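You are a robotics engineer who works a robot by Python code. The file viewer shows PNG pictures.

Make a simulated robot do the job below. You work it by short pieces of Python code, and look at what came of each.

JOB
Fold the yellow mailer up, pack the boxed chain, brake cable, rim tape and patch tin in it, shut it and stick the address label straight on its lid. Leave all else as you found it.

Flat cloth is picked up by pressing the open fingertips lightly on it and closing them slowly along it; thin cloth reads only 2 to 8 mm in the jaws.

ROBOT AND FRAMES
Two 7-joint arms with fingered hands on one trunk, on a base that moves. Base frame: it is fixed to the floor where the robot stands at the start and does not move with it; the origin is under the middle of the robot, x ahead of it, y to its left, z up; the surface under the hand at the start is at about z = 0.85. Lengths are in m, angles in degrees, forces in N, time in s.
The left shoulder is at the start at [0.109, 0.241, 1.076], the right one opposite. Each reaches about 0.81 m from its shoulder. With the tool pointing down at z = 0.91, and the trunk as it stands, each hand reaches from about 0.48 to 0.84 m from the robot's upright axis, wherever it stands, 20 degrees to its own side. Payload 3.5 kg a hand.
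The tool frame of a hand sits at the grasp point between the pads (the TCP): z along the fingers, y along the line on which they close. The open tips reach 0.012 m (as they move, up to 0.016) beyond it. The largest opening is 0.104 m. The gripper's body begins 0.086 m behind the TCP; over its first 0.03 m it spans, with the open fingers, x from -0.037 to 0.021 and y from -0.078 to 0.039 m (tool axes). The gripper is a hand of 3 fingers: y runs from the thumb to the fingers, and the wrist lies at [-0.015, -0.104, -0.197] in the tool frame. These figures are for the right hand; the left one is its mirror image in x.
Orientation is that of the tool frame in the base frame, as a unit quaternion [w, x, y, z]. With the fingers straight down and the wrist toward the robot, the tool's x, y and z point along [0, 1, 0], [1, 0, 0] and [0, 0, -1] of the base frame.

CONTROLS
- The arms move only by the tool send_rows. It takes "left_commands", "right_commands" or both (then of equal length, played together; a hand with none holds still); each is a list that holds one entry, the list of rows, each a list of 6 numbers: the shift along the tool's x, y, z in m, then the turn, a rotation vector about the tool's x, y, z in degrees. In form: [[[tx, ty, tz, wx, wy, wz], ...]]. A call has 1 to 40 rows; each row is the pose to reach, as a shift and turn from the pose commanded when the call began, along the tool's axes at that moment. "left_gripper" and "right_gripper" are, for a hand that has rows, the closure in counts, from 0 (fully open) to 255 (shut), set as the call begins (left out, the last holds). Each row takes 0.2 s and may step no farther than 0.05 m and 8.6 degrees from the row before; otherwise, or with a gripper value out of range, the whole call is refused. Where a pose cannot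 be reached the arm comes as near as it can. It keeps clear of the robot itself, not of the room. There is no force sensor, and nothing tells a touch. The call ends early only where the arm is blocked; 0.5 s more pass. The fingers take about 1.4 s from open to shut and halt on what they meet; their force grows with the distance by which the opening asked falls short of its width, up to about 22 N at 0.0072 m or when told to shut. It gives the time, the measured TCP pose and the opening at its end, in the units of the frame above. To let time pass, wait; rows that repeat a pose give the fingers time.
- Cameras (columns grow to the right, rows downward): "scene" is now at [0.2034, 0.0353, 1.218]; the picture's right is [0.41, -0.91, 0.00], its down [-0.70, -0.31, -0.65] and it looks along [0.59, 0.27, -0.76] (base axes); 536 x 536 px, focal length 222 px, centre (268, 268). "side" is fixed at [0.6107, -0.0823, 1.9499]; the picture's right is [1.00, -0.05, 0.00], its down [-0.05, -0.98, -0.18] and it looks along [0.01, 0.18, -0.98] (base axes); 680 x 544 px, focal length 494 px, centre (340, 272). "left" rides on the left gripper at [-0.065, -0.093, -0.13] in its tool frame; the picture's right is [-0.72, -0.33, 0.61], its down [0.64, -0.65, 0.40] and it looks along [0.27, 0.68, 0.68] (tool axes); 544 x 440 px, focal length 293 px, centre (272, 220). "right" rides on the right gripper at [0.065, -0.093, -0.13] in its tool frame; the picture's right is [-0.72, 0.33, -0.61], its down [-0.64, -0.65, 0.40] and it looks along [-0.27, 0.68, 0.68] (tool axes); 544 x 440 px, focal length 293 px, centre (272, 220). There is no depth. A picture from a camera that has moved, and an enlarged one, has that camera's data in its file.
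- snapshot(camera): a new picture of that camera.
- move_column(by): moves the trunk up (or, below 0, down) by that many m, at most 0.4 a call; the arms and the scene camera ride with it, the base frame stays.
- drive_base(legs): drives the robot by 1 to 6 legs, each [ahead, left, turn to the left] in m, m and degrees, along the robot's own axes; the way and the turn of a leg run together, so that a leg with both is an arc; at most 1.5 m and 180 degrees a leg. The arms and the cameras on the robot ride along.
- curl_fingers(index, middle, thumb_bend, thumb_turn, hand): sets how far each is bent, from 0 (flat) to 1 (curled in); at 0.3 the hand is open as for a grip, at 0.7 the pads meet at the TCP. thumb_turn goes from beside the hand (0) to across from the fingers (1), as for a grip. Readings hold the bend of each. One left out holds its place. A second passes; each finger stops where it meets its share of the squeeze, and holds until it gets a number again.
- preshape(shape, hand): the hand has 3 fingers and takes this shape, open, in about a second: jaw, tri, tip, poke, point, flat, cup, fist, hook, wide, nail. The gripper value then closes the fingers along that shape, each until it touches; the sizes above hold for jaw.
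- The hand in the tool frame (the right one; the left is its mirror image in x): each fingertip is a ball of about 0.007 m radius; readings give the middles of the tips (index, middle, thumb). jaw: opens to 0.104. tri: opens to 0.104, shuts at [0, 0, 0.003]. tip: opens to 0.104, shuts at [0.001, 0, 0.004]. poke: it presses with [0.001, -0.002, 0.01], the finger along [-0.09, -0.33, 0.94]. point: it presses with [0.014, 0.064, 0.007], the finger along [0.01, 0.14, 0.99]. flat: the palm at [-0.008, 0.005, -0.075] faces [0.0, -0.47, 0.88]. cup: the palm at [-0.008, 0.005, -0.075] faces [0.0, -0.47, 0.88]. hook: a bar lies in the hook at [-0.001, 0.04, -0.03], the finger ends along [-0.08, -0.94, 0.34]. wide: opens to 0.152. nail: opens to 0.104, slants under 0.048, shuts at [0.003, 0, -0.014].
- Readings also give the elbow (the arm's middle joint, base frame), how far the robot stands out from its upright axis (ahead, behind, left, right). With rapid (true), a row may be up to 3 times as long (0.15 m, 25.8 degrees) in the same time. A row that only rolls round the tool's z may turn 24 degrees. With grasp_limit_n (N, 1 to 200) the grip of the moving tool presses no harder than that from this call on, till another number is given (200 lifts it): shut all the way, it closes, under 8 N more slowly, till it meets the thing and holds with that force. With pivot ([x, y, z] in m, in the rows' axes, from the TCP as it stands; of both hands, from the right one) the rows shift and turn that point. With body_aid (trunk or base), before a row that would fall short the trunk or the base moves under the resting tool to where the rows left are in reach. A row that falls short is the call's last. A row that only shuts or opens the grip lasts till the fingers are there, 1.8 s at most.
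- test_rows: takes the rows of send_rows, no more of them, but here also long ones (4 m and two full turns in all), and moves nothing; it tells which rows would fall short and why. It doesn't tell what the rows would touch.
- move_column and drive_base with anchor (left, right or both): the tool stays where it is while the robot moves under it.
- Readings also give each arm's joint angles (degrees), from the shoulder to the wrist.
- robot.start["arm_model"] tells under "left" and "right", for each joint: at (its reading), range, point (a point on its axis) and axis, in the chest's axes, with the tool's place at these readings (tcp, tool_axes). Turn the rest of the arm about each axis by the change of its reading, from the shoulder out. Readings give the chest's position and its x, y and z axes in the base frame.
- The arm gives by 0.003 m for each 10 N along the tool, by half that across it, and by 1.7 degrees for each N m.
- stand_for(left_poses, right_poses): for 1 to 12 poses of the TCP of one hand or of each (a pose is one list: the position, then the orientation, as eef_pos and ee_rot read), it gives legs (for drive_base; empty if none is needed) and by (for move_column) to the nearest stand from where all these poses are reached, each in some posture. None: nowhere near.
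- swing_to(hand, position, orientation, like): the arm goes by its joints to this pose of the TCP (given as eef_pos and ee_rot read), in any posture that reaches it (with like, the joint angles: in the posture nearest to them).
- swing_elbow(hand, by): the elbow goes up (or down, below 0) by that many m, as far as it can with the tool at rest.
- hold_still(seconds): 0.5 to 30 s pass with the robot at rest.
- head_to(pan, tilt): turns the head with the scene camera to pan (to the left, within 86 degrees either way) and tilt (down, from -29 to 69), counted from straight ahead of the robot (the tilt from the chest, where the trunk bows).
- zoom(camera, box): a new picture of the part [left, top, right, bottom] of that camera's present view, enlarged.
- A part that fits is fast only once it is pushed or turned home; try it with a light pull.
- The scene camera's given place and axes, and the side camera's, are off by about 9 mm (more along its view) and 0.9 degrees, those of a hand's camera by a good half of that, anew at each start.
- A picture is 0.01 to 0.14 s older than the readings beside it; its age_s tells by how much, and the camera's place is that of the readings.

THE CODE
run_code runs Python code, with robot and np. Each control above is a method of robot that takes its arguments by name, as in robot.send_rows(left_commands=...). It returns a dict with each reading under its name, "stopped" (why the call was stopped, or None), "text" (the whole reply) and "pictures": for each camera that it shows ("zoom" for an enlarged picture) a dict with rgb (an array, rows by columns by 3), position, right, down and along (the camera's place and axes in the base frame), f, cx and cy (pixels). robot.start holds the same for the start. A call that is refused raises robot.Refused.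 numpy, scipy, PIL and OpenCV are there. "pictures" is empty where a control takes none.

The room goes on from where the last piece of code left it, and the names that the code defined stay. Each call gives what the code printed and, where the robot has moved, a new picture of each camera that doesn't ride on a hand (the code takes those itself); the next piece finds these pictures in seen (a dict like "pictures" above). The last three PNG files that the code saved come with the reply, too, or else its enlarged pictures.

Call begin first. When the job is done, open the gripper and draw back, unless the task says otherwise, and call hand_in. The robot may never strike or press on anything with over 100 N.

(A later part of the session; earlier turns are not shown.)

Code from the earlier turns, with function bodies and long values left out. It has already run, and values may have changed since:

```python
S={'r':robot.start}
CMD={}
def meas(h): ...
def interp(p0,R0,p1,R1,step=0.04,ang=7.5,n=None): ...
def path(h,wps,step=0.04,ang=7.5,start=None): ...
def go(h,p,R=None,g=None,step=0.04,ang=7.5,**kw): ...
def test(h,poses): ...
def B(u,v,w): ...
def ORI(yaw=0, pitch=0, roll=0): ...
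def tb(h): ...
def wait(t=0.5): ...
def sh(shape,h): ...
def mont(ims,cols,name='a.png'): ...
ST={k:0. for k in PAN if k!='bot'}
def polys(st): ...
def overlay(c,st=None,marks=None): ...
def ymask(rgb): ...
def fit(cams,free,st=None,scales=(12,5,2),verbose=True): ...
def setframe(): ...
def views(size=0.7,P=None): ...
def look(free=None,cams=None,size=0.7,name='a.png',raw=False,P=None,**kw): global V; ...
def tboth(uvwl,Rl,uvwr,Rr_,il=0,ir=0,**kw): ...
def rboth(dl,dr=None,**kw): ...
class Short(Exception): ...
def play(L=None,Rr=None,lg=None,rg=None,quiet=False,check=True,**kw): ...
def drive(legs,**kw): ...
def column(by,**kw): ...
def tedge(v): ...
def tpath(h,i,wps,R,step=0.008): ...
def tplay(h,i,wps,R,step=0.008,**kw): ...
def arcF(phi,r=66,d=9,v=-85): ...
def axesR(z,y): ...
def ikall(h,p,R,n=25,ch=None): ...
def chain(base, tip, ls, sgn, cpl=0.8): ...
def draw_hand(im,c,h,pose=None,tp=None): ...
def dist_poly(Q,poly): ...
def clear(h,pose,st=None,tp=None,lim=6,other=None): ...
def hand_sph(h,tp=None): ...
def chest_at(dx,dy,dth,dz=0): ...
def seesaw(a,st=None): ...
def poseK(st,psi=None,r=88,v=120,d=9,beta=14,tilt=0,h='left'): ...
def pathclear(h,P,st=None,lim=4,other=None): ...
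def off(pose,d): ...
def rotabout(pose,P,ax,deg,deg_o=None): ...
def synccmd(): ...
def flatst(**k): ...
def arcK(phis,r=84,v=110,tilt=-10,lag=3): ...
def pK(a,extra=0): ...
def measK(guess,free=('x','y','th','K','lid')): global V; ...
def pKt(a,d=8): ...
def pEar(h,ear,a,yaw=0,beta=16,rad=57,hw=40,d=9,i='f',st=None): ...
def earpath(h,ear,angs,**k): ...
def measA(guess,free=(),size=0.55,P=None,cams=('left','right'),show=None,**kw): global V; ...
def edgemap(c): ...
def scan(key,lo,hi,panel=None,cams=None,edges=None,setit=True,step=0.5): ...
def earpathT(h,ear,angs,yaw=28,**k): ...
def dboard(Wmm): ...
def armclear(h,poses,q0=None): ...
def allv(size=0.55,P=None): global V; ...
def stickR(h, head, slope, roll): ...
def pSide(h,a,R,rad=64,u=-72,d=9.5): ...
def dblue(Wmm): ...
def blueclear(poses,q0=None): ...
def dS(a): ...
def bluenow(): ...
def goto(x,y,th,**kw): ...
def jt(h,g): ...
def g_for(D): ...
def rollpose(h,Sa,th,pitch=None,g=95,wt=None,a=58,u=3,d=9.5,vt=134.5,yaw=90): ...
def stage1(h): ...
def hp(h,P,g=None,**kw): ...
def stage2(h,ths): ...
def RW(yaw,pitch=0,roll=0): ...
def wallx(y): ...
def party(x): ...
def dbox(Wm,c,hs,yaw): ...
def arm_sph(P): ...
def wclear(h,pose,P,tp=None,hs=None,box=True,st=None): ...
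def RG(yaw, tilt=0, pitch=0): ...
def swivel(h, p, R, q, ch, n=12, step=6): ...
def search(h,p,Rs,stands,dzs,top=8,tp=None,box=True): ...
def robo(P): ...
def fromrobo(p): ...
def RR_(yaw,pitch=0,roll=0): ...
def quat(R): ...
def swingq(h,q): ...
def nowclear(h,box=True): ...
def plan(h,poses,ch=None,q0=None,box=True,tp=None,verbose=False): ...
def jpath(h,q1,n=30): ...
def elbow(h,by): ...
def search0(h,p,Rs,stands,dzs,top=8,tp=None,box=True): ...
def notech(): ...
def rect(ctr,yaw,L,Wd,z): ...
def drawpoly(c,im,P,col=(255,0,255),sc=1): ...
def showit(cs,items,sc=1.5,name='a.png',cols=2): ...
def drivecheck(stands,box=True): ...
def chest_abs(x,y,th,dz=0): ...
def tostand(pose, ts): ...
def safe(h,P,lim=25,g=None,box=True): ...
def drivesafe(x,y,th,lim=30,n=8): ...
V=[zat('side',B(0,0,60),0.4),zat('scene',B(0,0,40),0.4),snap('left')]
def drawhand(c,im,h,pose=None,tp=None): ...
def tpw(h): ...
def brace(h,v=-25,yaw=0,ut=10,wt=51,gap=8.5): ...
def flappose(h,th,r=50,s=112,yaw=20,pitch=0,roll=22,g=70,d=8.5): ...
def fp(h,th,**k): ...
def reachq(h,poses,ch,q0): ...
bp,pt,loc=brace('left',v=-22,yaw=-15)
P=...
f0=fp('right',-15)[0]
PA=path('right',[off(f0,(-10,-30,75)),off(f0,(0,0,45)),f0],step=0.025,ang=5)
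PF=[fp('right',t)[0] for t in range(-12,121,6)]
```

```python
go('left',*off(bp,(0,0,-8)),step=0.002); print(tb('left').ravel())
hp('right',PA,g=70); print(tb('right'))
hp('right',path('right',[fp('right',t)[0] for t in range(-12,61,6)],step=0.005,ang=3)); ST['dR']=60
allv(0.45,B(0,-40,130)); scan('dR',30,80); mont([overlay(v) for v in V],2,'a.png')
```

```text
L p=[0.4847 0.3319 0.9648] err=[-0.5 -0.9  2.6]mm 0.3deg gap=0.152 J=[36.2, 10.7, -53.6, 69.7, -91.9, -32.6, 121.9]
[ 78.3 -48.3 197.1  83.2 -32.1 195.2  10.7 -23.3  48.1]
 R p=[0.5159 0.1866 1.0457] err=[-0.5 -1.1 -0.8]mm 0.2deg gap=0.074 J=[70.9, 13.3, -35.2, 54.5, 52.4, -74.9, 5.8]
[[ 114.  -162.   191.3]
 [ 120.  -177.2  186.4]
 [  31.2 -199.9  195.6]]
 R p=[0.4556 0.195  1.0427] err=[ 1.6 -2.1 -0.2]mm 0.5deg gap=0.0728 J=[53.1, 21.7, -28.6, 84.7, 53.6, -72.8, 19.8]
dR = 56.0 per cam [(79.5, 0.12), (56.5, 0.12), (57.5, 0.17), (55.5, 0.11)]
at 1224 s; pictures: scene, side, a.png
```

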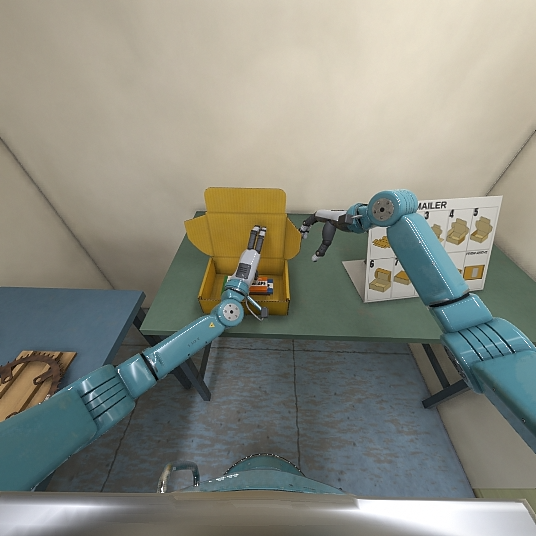

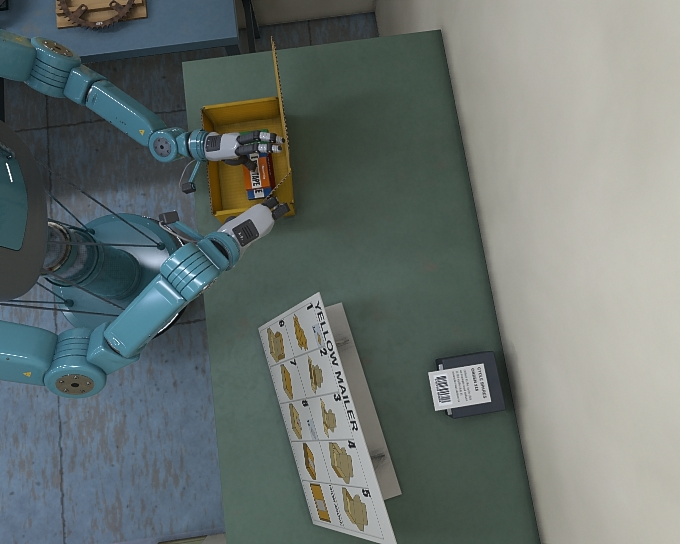

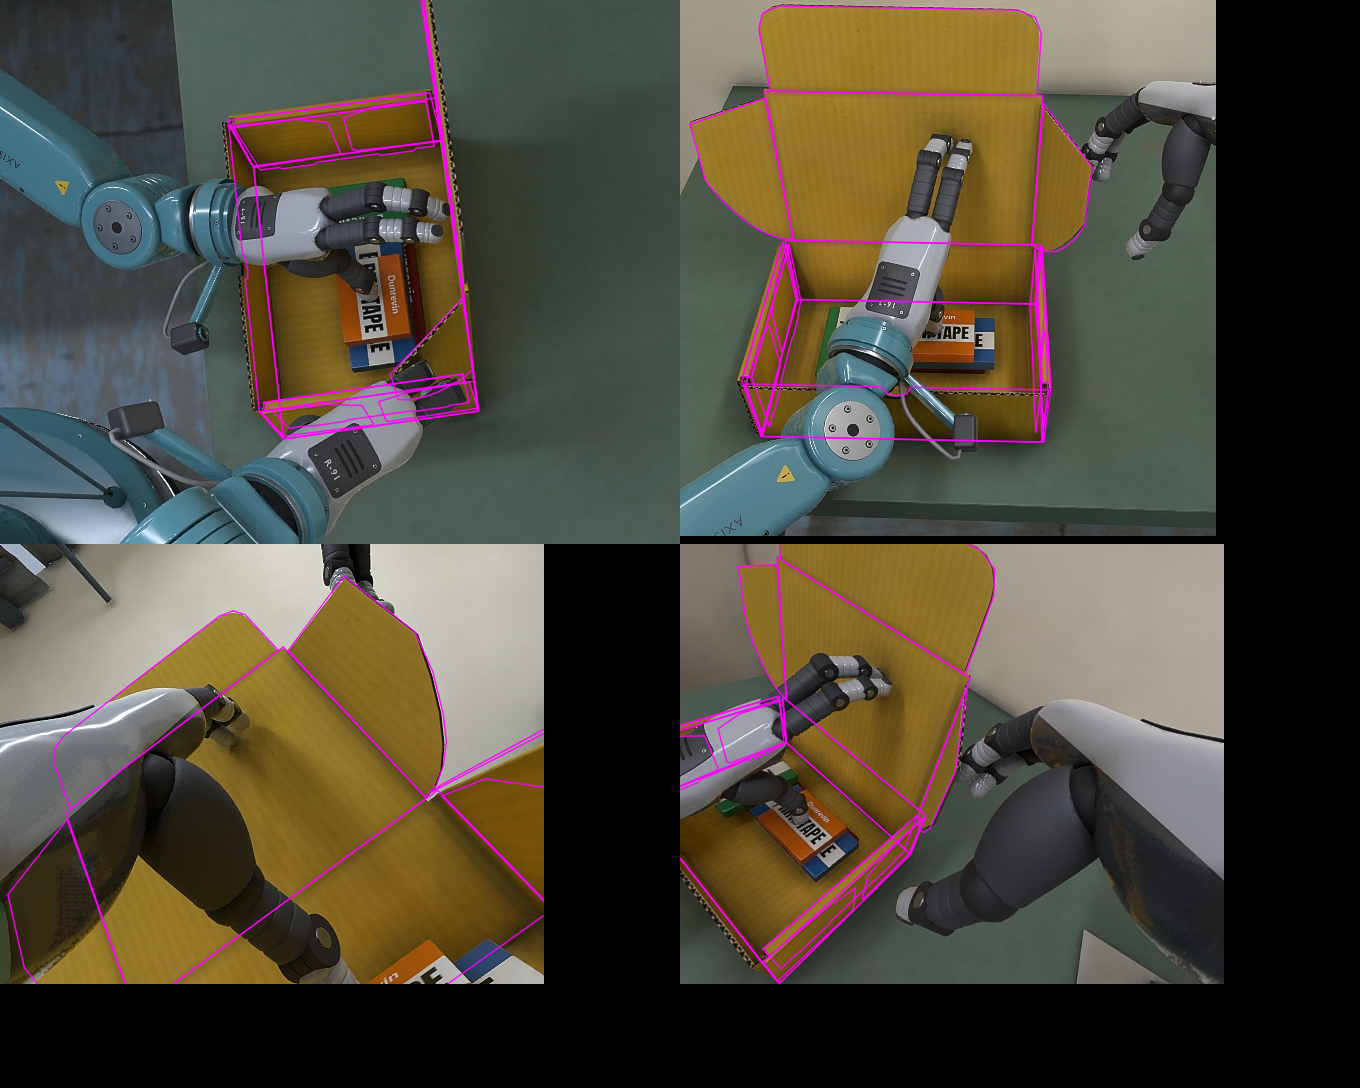

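```python
hp('right',path('right',[fp('right',t)[0] for t in list(range(66,121,6))+[123]],step=0.005,ang=3)); ST['dR']=118
allv(0.45,B(0,-40,130)); ST.update(fit(V,['lid'])); scan('dR',90,135); mont([overlay(v) for v in V],2,'a.png')
```

```text
R p=[0.4408 0.2541 1.0339] err=[ 1.  -2.2  2.6]mm 0.2deg gap=0.0732 J=[38.2, 16.9, -27.3, 96.8, 37.9, -53.9, 31.6]
{'lid': -1.8} inl 0.37
dR = 120.0 per cam [(131.0, 0.12), (119.5, 0.19), (120.0, 0.21), (120.5, 0.12)]
at 1228 s; pictures: scene, side, a.png
```

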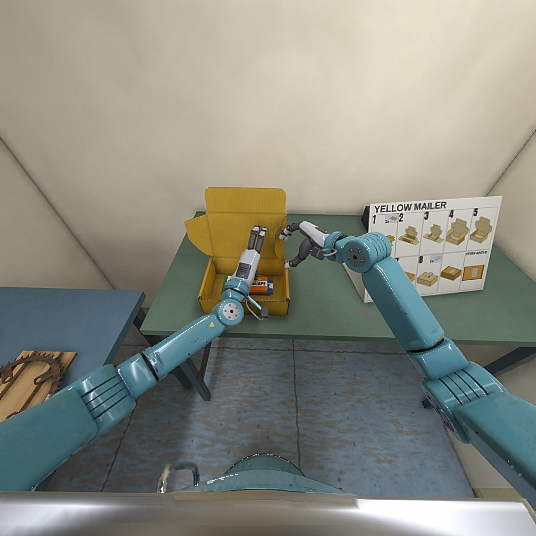

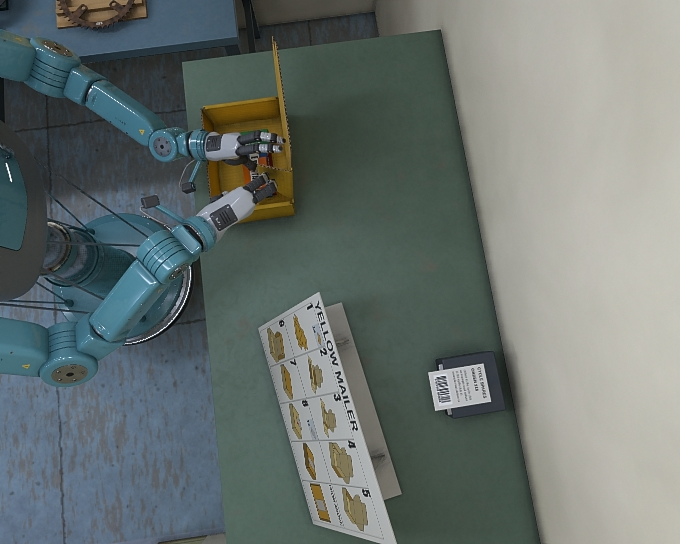

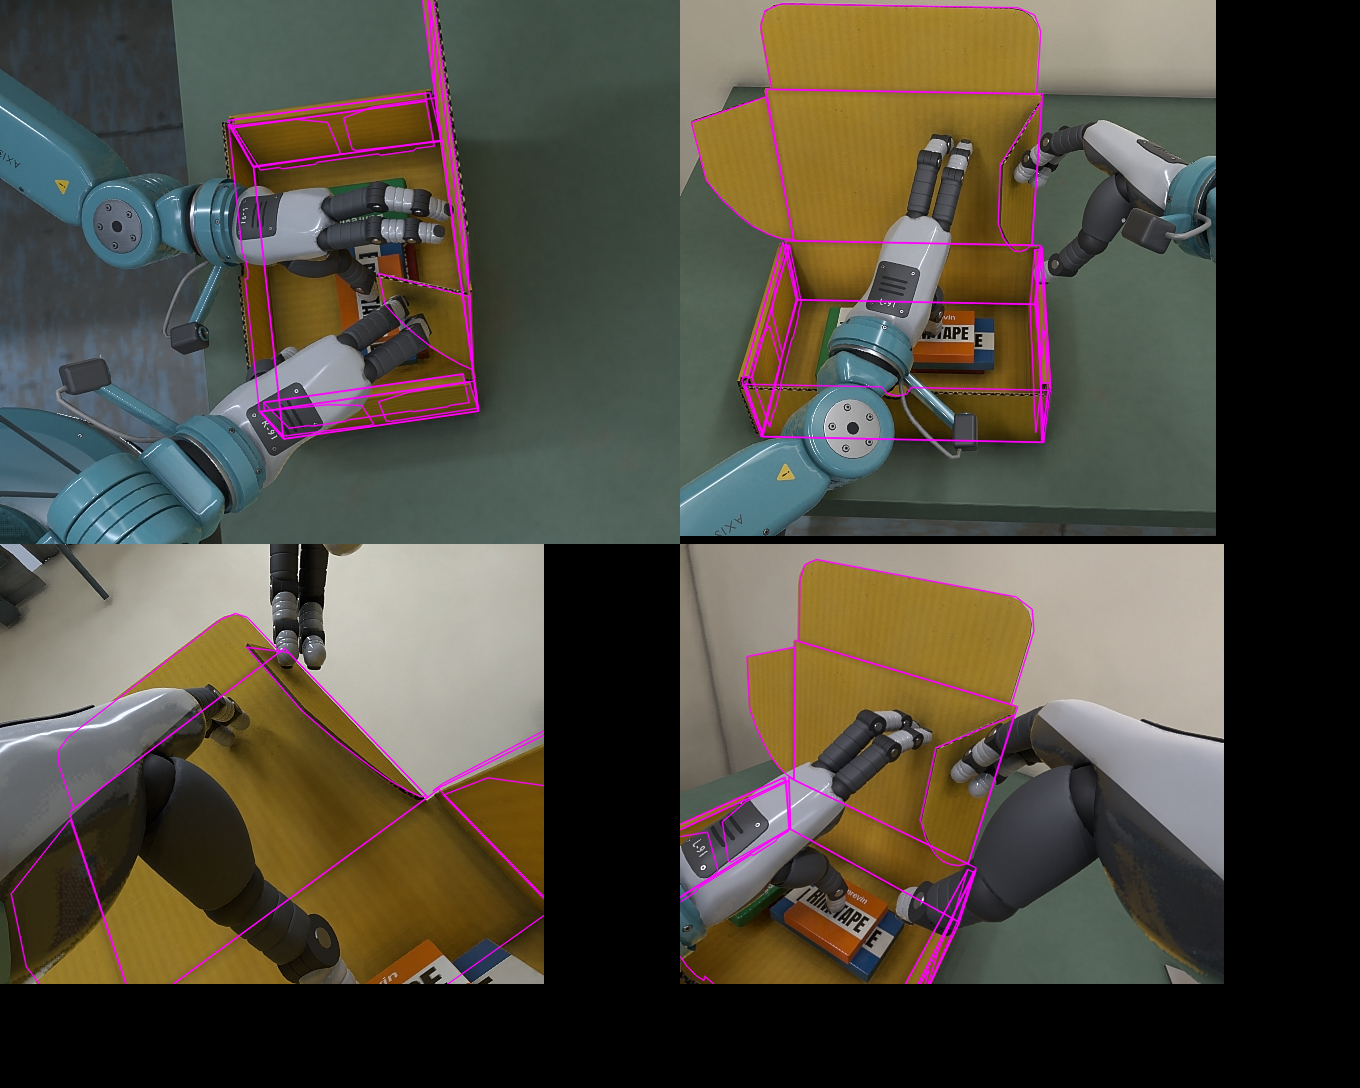

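```python
wait(6)
hp('right',path('right',[fp('right',t)[0] for t in range(117,62,-6)],step=0.006,ang=3))
allv(0.45,B(0,-40,130)); ST.update(fit(V,['lid'])); scan('dR',65,125); mont([overlay(v) for v in V],2,'a.png')
```

```text
R p=[0.4551 0.1995 1.0434] err=[ 0.1 -0.1  0.2]mm 0.3deg gap=0.0733 J=[52.9, 21.9, -29.5, 85.0, 53.6, -71.2, 20.4]
{'lid': -2.0} inl 0.31
dR = 92.5 per cam [(93.0, 0.15), (92.5, 0.21), (93.0, 0.18), (92.0, 0.17)]
at 1239 s; pictures: scene, side, a.png
```

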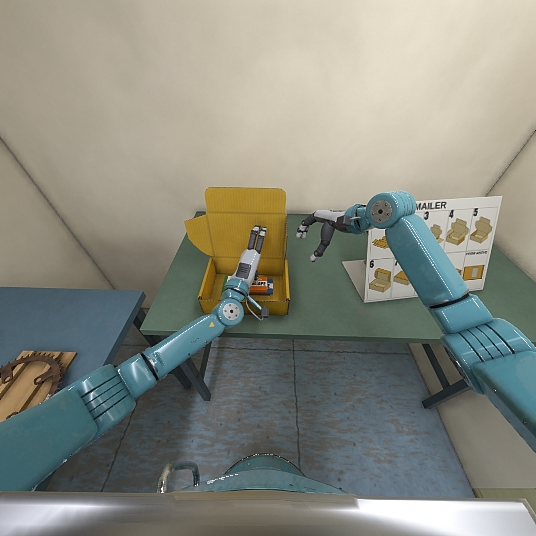

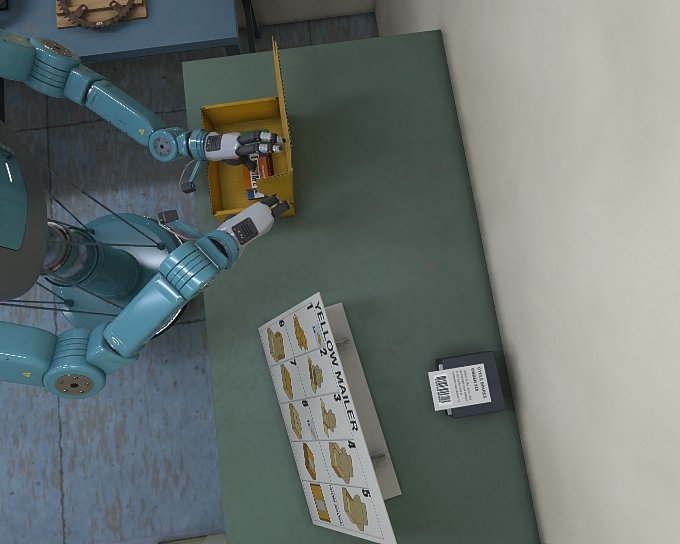

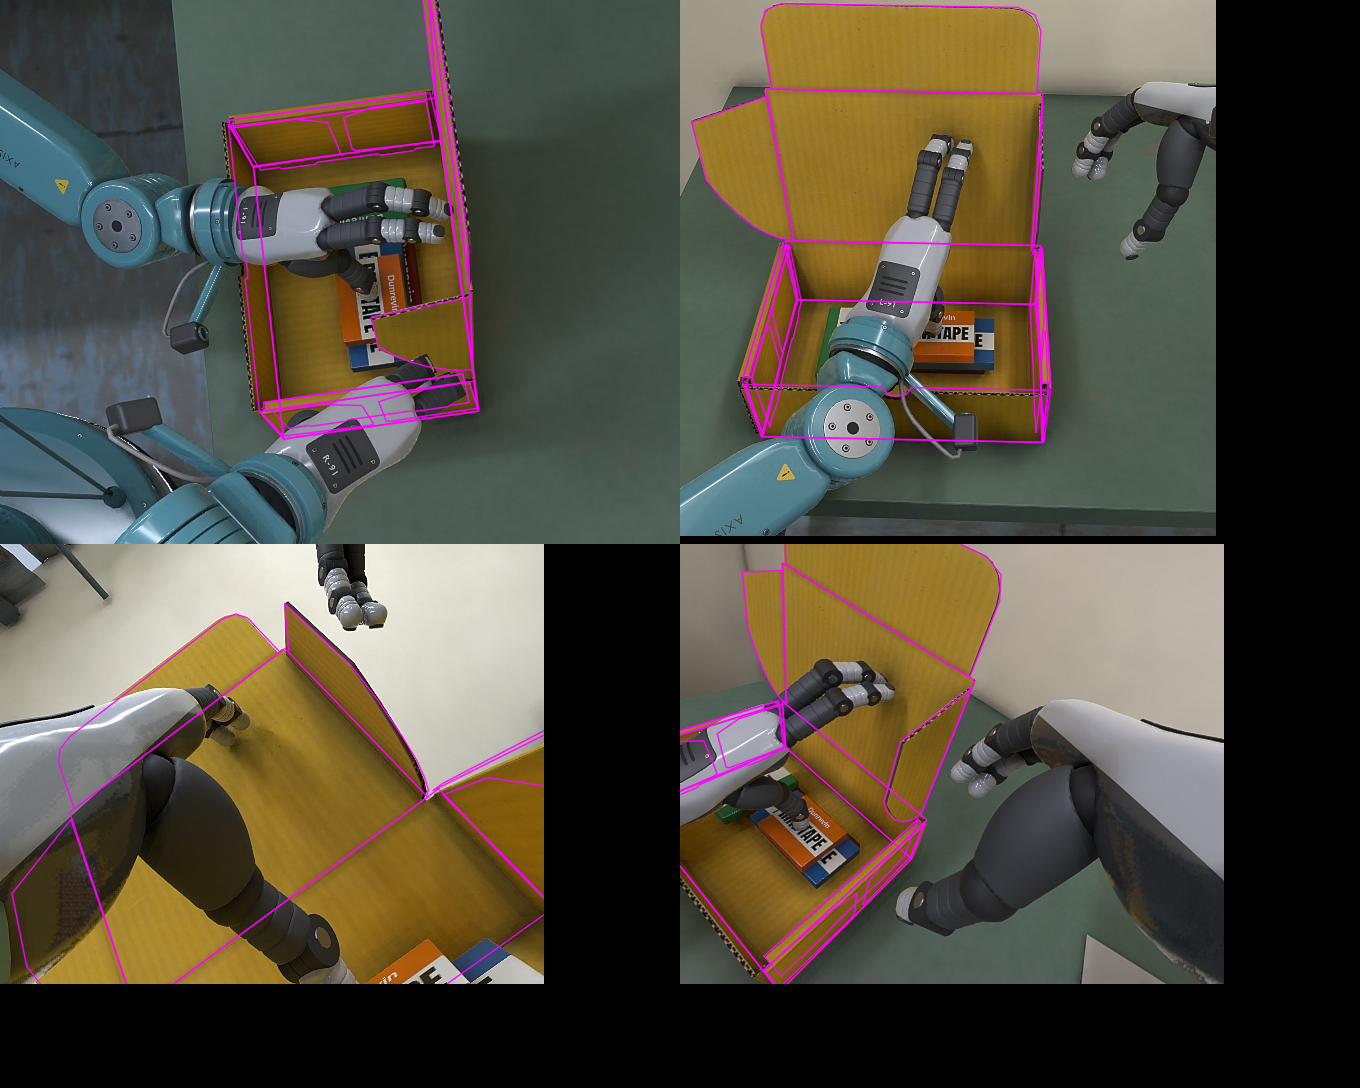

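```python
go('right',B(-30,-230,250),ORI(30,20,10))
go('left',*off(bp,(0,0,6)),step=0.003,quiet=True); go('left',*off(bp,(-25,0,70)),step=0.015,quiet=True)
safe('left',path('left',[off(bp,(-60,60,130)),(B(-40,210,290),ORI(-20,20))],step=0.03,ang=6),lim=20)
sh('jaw','left'); sh('wide','right'); print(S['r']['right_fingertips'])
bpR,pt,loc=brace('right',v=-25,yaw=22); print(pt,loc,clear('right',bpR,tp=tpw('right'),lim=20))
drivesafe(-0.15,0.33,7)
f0=fp('left',-15)[0]; PA=path('left',[off(f0,(-10,30,75)),off(f0,(0,0,45)),f0],step=0.025,ang=5); PF=[fp('left',t)[0] for t in range(-12,124,6)]
print(plan('left',PA+PF,box=False),test('left',(PA+PF)[:40]),pathclear('left',PA,lim=10),blueclear(PA+PF))
P=path('right',[off(bpR,(-70,-50,130)),off(bpR,(-25,0,70))],step=0.03,ang=5)+interp(*off(bpR,(-25,0,70)),*off(bpR,(-8,0,12)),0.012,3)
print(plan('right',P),test('right',P),pathclear('right',P,lim=15))
```

```text
R p=[0.4167 0.131  1.0999] err=[ 0.1  0.4 -0.1]mm 0.2deg gap=0.0733 J=[44.7, 36.9, -23.2, 109.8, 54.8, -68.9, 14.1]
({'board': 316, 'wall': 442, 'part': 962, 'disp': 557, 'table': 151, 'box': 47}, np.float64(0.1), array([ 72.,  68., -58., 115.,  62., -52.,  30.]), array([-0.03,  0.77,  1.23]))
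 L p=[0.3622 0.5669 1.1397] err=[-1.1 -0.6 -0.3]mm 0.2deg gap=0.1517 J=[71.4, 67.8, -57.0, 115.1, 61.3, -52.1, 30.0]
[[0.0061, 0.083, -0.0139], [-0.0109, 0.0828, -0.0129], [-0.0005, -0.0841, -0.0146]]
62.0 [[280.  10.  17.]
 [279.  -5.   8.]] {'flange-F': 11.8, 'wrist-F': 12.3, 'cam-F': 19.7, 'idx3-lid': 9.5, 'mid2-lid': 14.3, 'mid3-lid': 0.9, 'wrist-spR': 18.5, 'wrist-IR': 18.7}
drive clearance 44 ('right', 'box', array([-0.15,  0.33,  7.  ]))
base [-0.1551, 0.3317, 7.4] None stands [0.637, 0.24, 0.582, 0.489]
({'board': 440, 'wall': 347, 'part': 999, 'disp': 638, 'table': 225}, np.float64(0.1), array([ 55.,  37., -56.,  97.,  48., -36.,  51.]), array([0.05, 0.76, 1.11])) every row is in reach
left fingertips at the last pose, as now bent (base frame): [[0.477, 0.466, 1.051], [0.48, 0.479, 1.041], [0.365, 0.475, 1.011]] {} ('blue', 173, array([ 55.,  37., -56.,  97.,  48., -36.,  51.]))
({'board': 233, 'wall': 412, 'part': 585, 'disp': 505, 'table': 80, 'box': 11}, np.float64(0.0), array([ 20.,   0., -20.,  81.,  -9.,   3.,  14.]), array([0.03, 0.12, 0.98])) every row is in reach
right fingertips at the last pose, as now bent (base frame): [[0.496, 0.38, 1.06], [0.505, 0.365, 1.06], [0.428, 0.337, 0.913]] {'mid3-lid': 10.5}
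at 1252 s; pictures: scene, side
```

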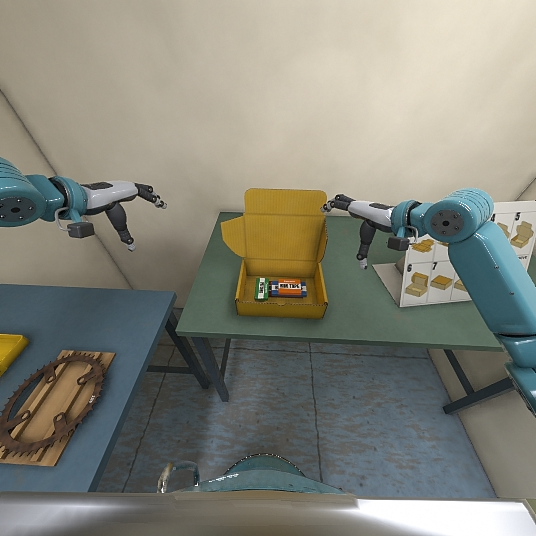

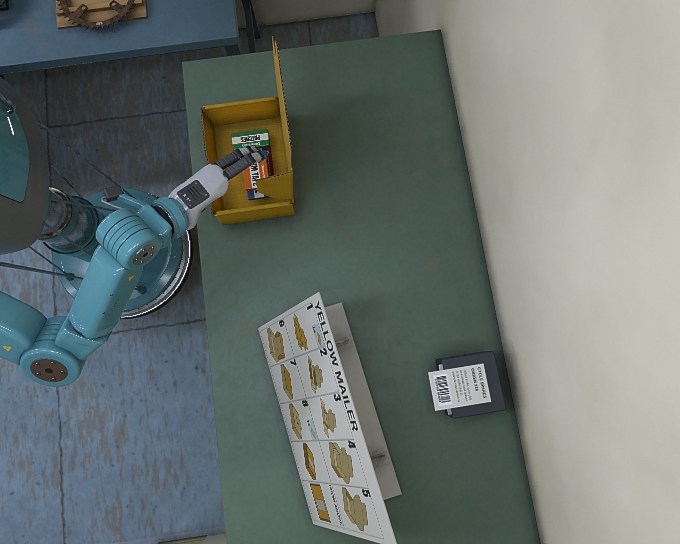

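```python
bpR,pt,loc=brace('right',v=-25,yaw=20,gap=9.5)
P=path('right',[off(bpR,(-70,-50,130)),off(bpR,(-25,0,70))],step=0.03,ang=5)+interp(*off(bpR,(-25,0,70)),*off(bpR,(-8,0,12)),0.012,3)
hp('right',P); go('right',*off(bpR,(0,0,8)),step=0.004,quiet=True)
for dz in (3,0,-2,-4,-6,-8):
    go('right',*off(bpR,(0,0,dz)),step=0.002,quiet=True); print(dz,np.round((meas('right')[0]-CMD['right'][0])*1000,1),tb('right').ravel())
hp('left',PA,g=70); print(tb('left'))
allv(0.45,B(0,40,130)); mont([overlay(v) for v in V],2,'a.png')
```

```text
R p=[0.4761 0.3597 0.9801] err=[ 1.4 -1.  -0.8]mm 0.5deg gap=0.1521 J=[19.4, -1.7, -17.5, 81.4, -11.7, 3.6, 14.4]
3 [1.2 0.3 0. ] [ 82.2   8.4 201.9  88.8  -7.3 201.3  11.2 -25.   54.2]
0 [ 1. -1.  1.] [ 81.8   7.2 199.9  88.4  -8.5 199.3  10.9 -26.3  52.2]
-2 [-0.2  0.1 -0.5] [ 80.7   8.5 196.3  86.5  -7.5 195.8   9.9 -25.3  48.7]
-4 [ 0.4 -1.1  0.5] [ 81.2   7.1 195.4  87.3  -8.8 195.5  10.3 -26.4  47.7]
-6 [-0.9 -0.3  0.7] [ 80.3   8.2 193.4  86.3  -7.7 193.6   8.6 -25.1  47.8]
-8 [1.  0.2 3. ] [ 82.3   8.6 193.7  88.   -7.9 194.3  11.  -25.1  48.1]
 L p=[0.483  0.553  1.0443] err=[-0.6 -0.2 -0.5]mm 0.2deg gap=0.0752 J=[80.0, 21.8, -61.4, 52.5, 76.4, -63.8, 6.3]
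[[116.7 162.4 190. ]
 [122.5 177.4 185.9]
 [ 34.6 199.1 193.7]]
at 1266 s; pictures: scene, side, a.png
```

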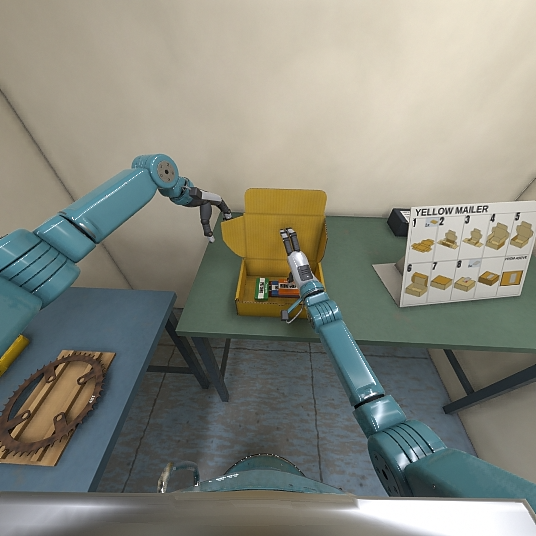

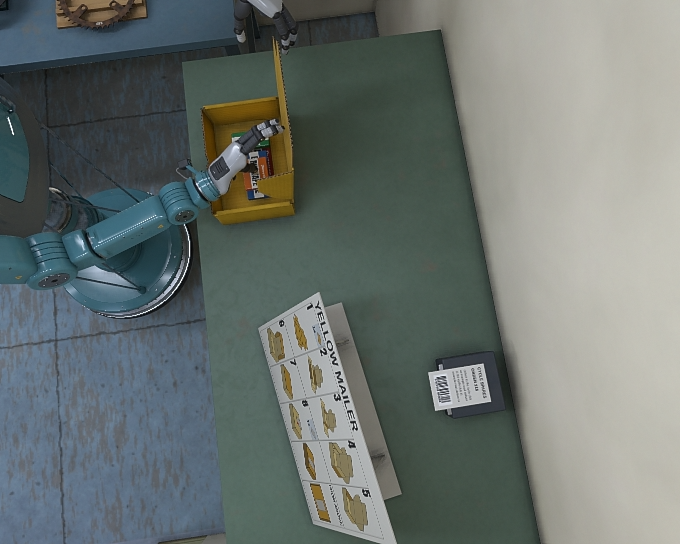

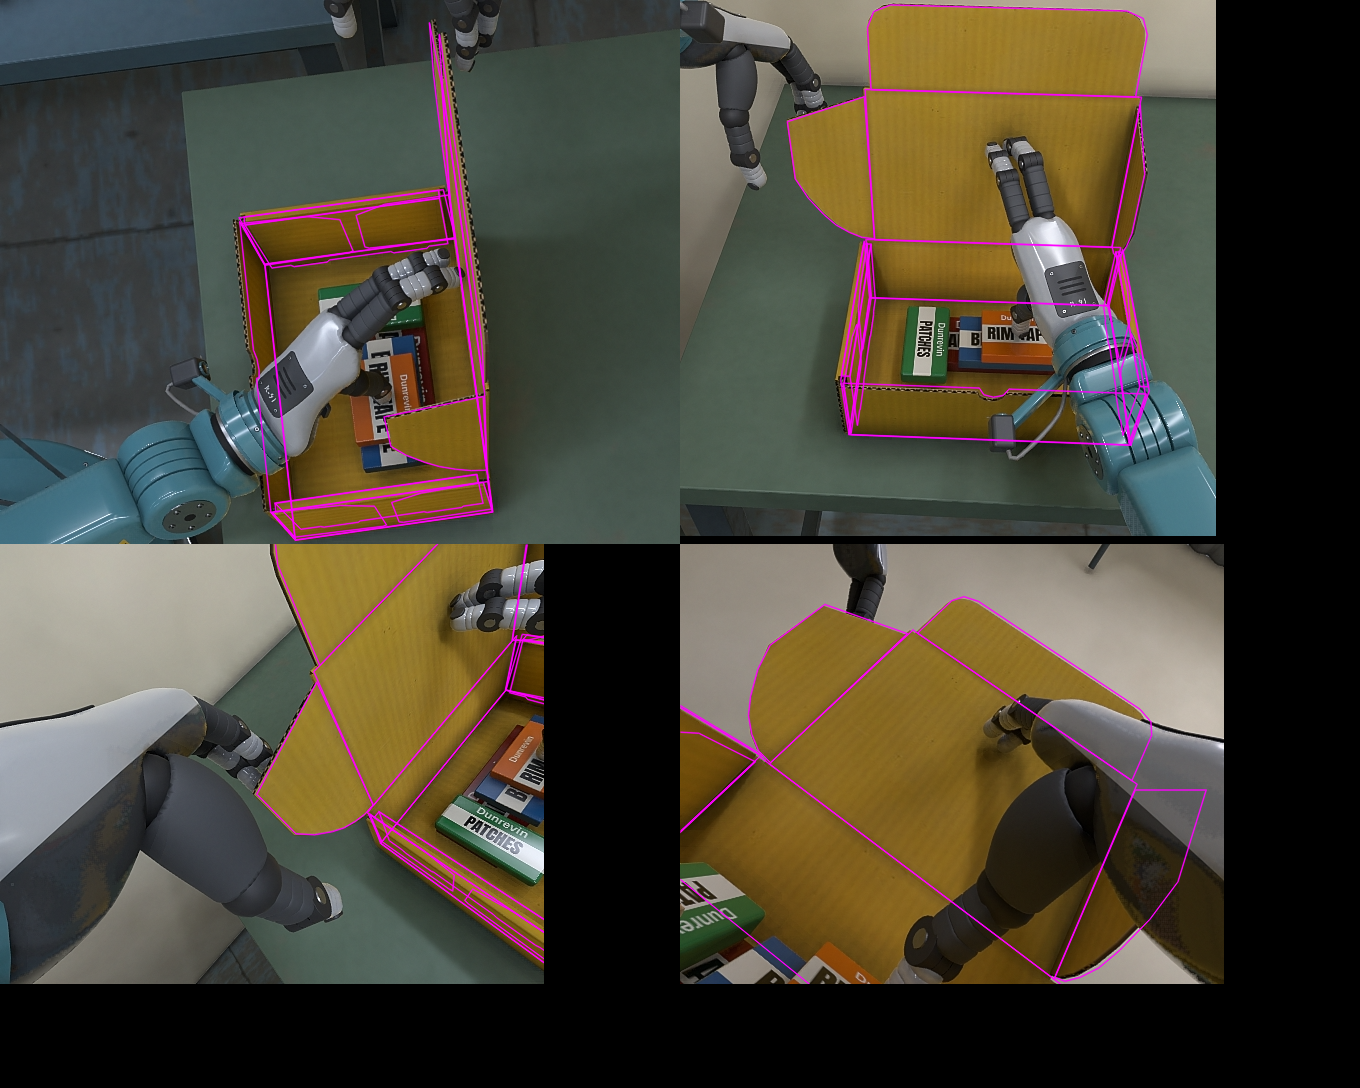

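```python
scan('dR',75,110)
hp('left',path('left',[fp('left',t)[0] for t in list(range(-12,121,6))+[122]],step=0.005,ang=3)); ST['dL']=118
allv(0.45,B(0,40,130)); scan('dL',90,135); mont([overlay(v) for v in V],2,'a.png')
```

```text
dR = 93.0 per cam [(93.0, 0.21), (93.0, 0.16), (100.5, 0.01), (97.5, 0.09)]
 L p=[0.4214 0.4737 1.0322] err=[-0.2  1.9  0.3]mm 0.4deg gap=0.0755 J=[53.7, 36.0, -54.6, 96.4, 46.9, -36.6, 49.9]
dL = 122.0 per cam [(122.0, 0.11), (122.0, 0.17), (122.0, 0.12), (121.5, 0.31)]
at 1276 s; pictures: scene, side, a.png
```

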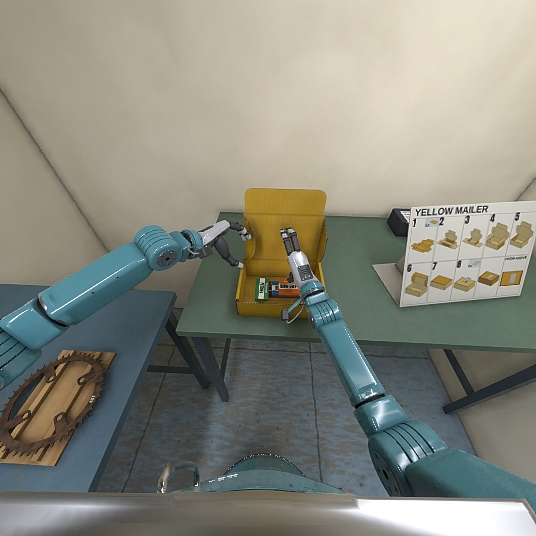

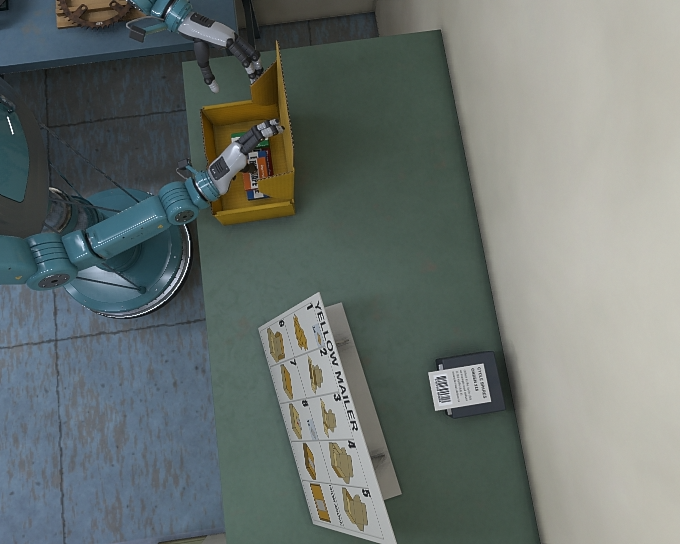

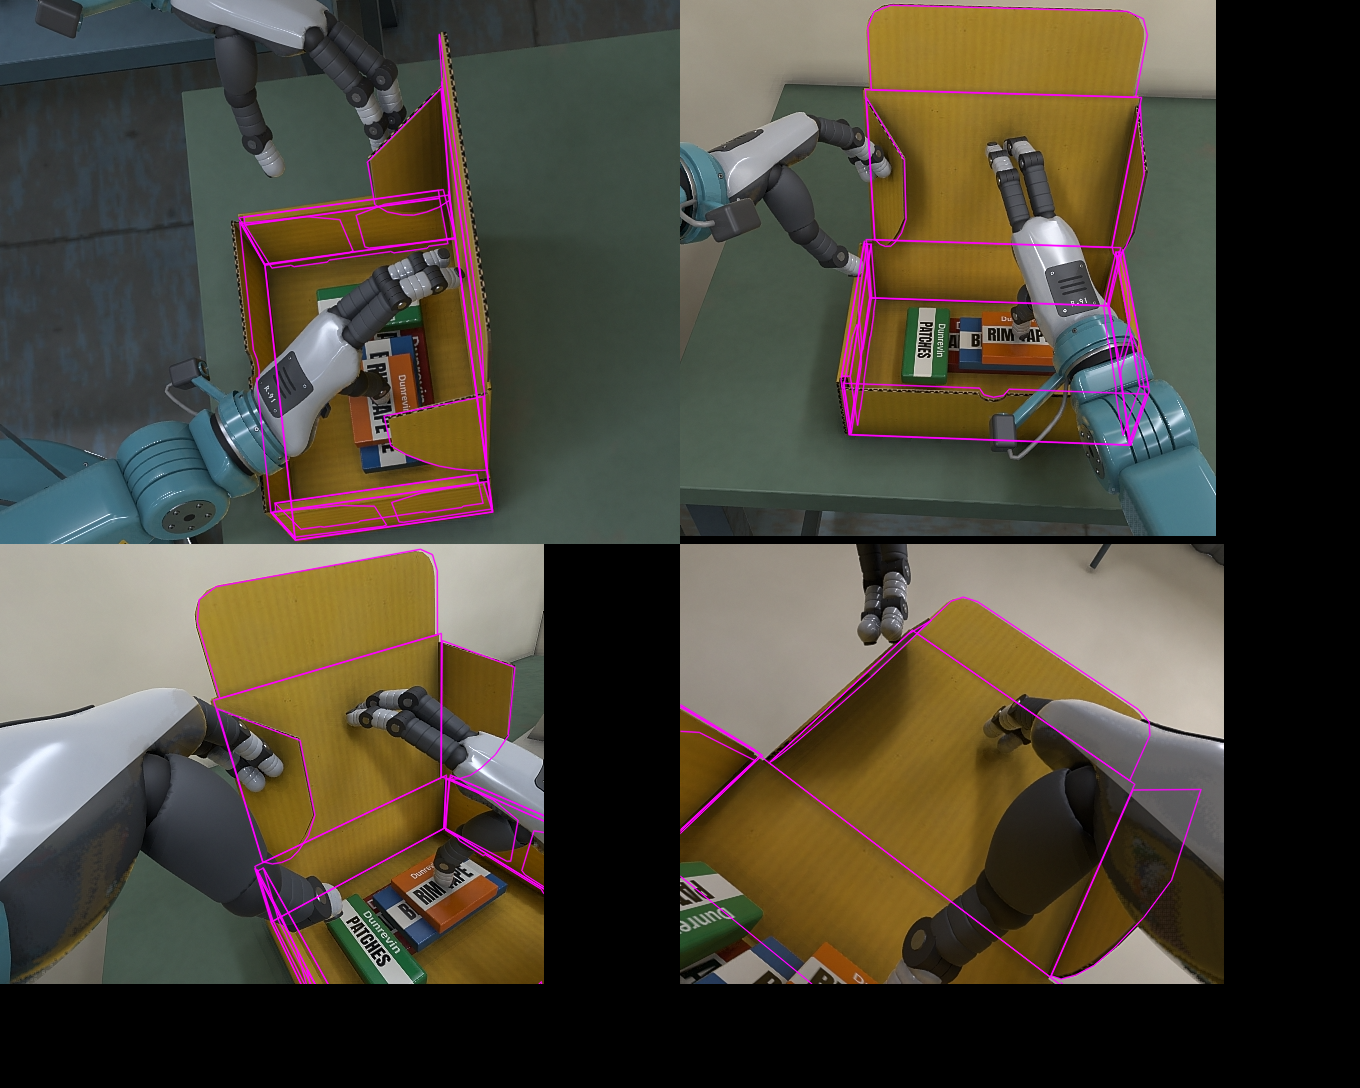

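```python
hp('left',path('left',[fp('left',t)[0] for t in range(116,55,-6)],step=0.008,ang=3))
allv(0.45,B(0,40,130)); scan('dL',60,125); mont([overlay(v) for v in V],2,'a.png')
```

```text
L p=[0.4268 0.5354 1.0428] err=[ 0.4  0.5 -0.4]mm 0.2deg gap=0.0756 J=[70.2, 37.1, -61.0, 81.6, 76.7, -53.7, 23.3]
dL = 79.0 per cam [(77.5, 0.09), (79.5, 0.16), (79.0, 0.19), (78.0, 0.21)]
at 1279 s; pictures: scene, side, a.png
```

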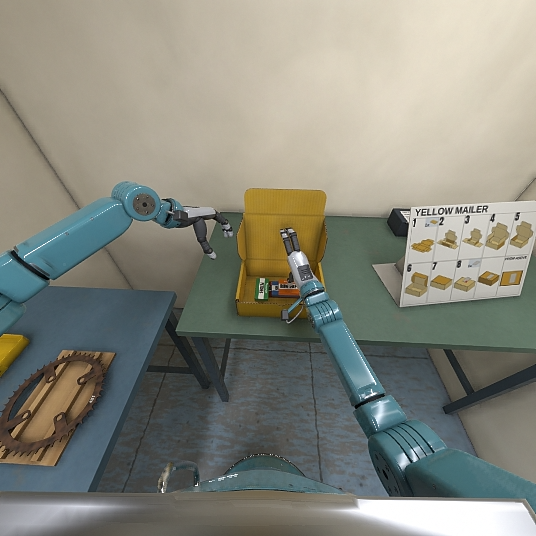

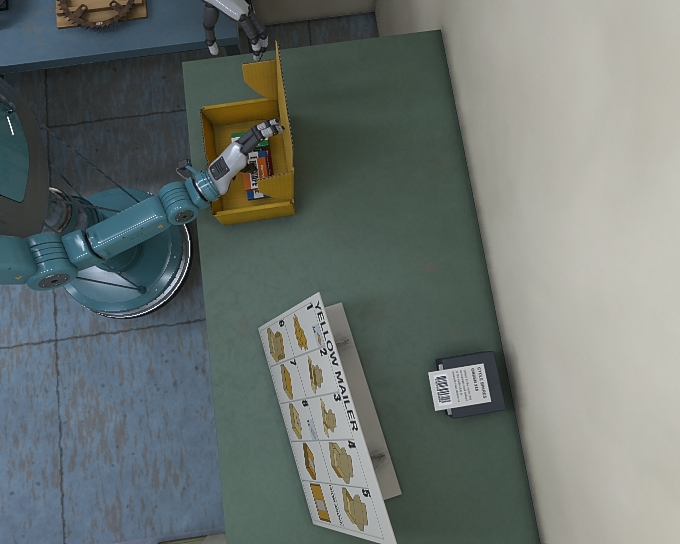

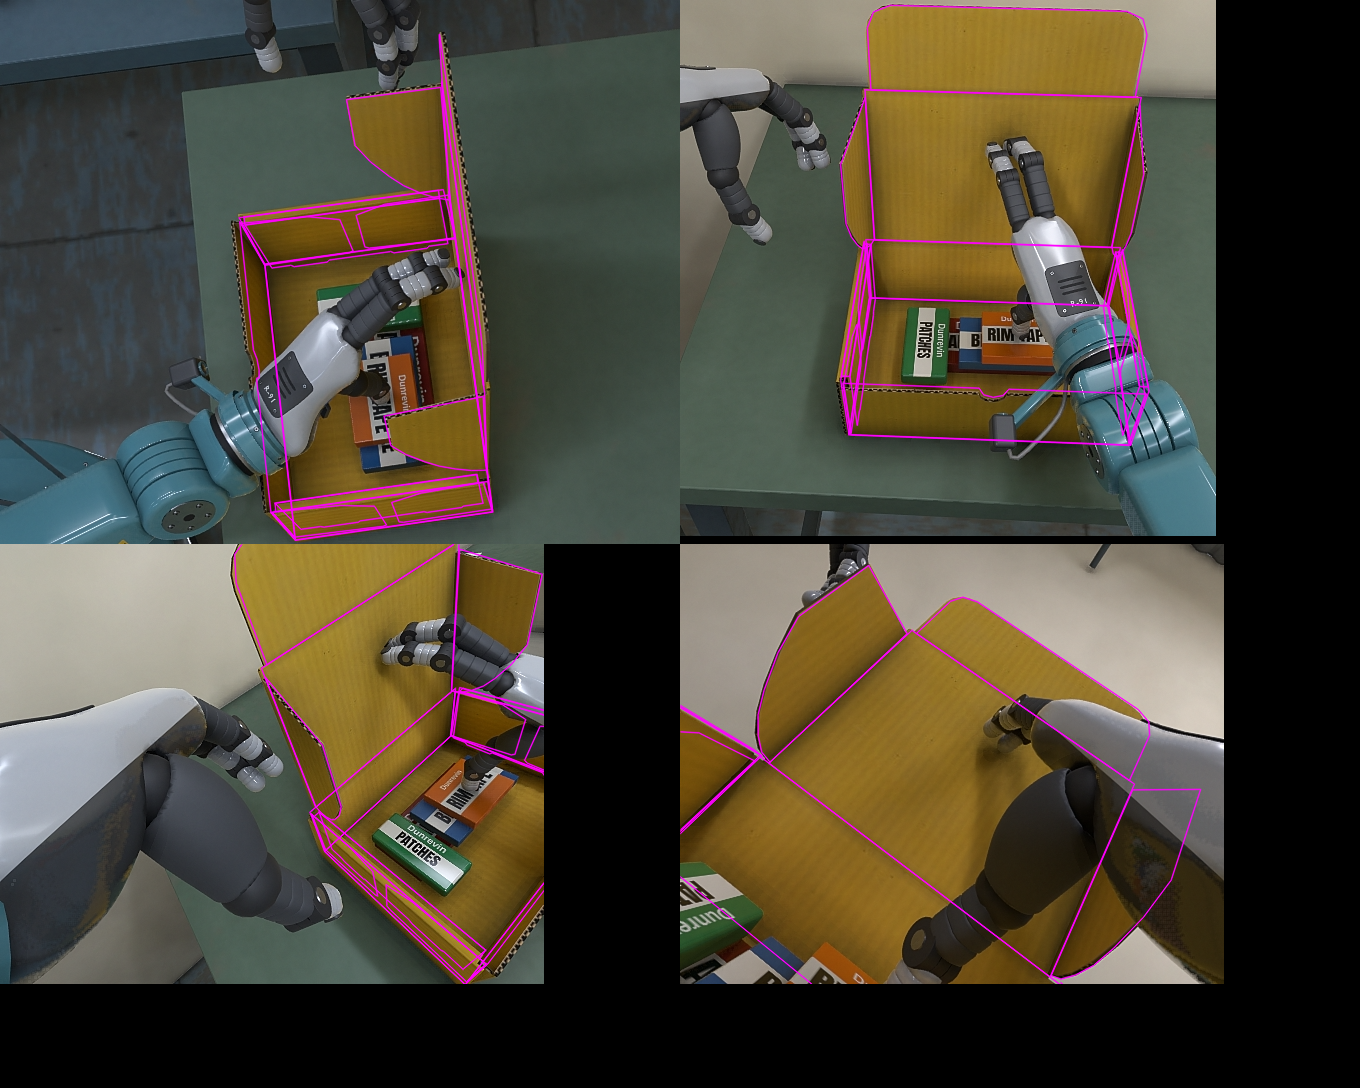

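```python
hp('left',path('left',[fp('left',t)[0] for t in list(range(66,121,6))],step=0.006,ang=3)); wait(7)
hp('left',path('left',[fp('left',t)[0] for t in range(114,55,-6)],step=0.008,ang=3))
allv(0.45,B(0,40,130)); scan('dL',60,125); scan('dR',70,110); mont([overlay(v) for v in V],2,'a.png')
```

```text
L p=[0.4206 0.4744 1.0324] err=[-0.2  1.   0.4]mm 0.2deg gap=0.0755 J=[54.6, 36.6, -55.8, 96.2, 47.6, -35.8, 50.1]
 L p=[0.4244 0.5325 1.0423] err=[ 0.1  0.7 -0.6]mm 0.3deg gap=0.0742 J=[69.8, 37.8, -61.3, 82.9, 76.8, -52.2, 24.1]
dL = 94.5 per cam [(93.5, 0.09), (94.5, 0.21), (95.5, 0.21), (94.0, 0.24)]
dR = 93.0 per cam [(93.0, 0.21), (92.5, 0.16), (94.5, 0.1), (95.0, 0.1)]
at 1293 s; pictures: scene, side, a.png
```

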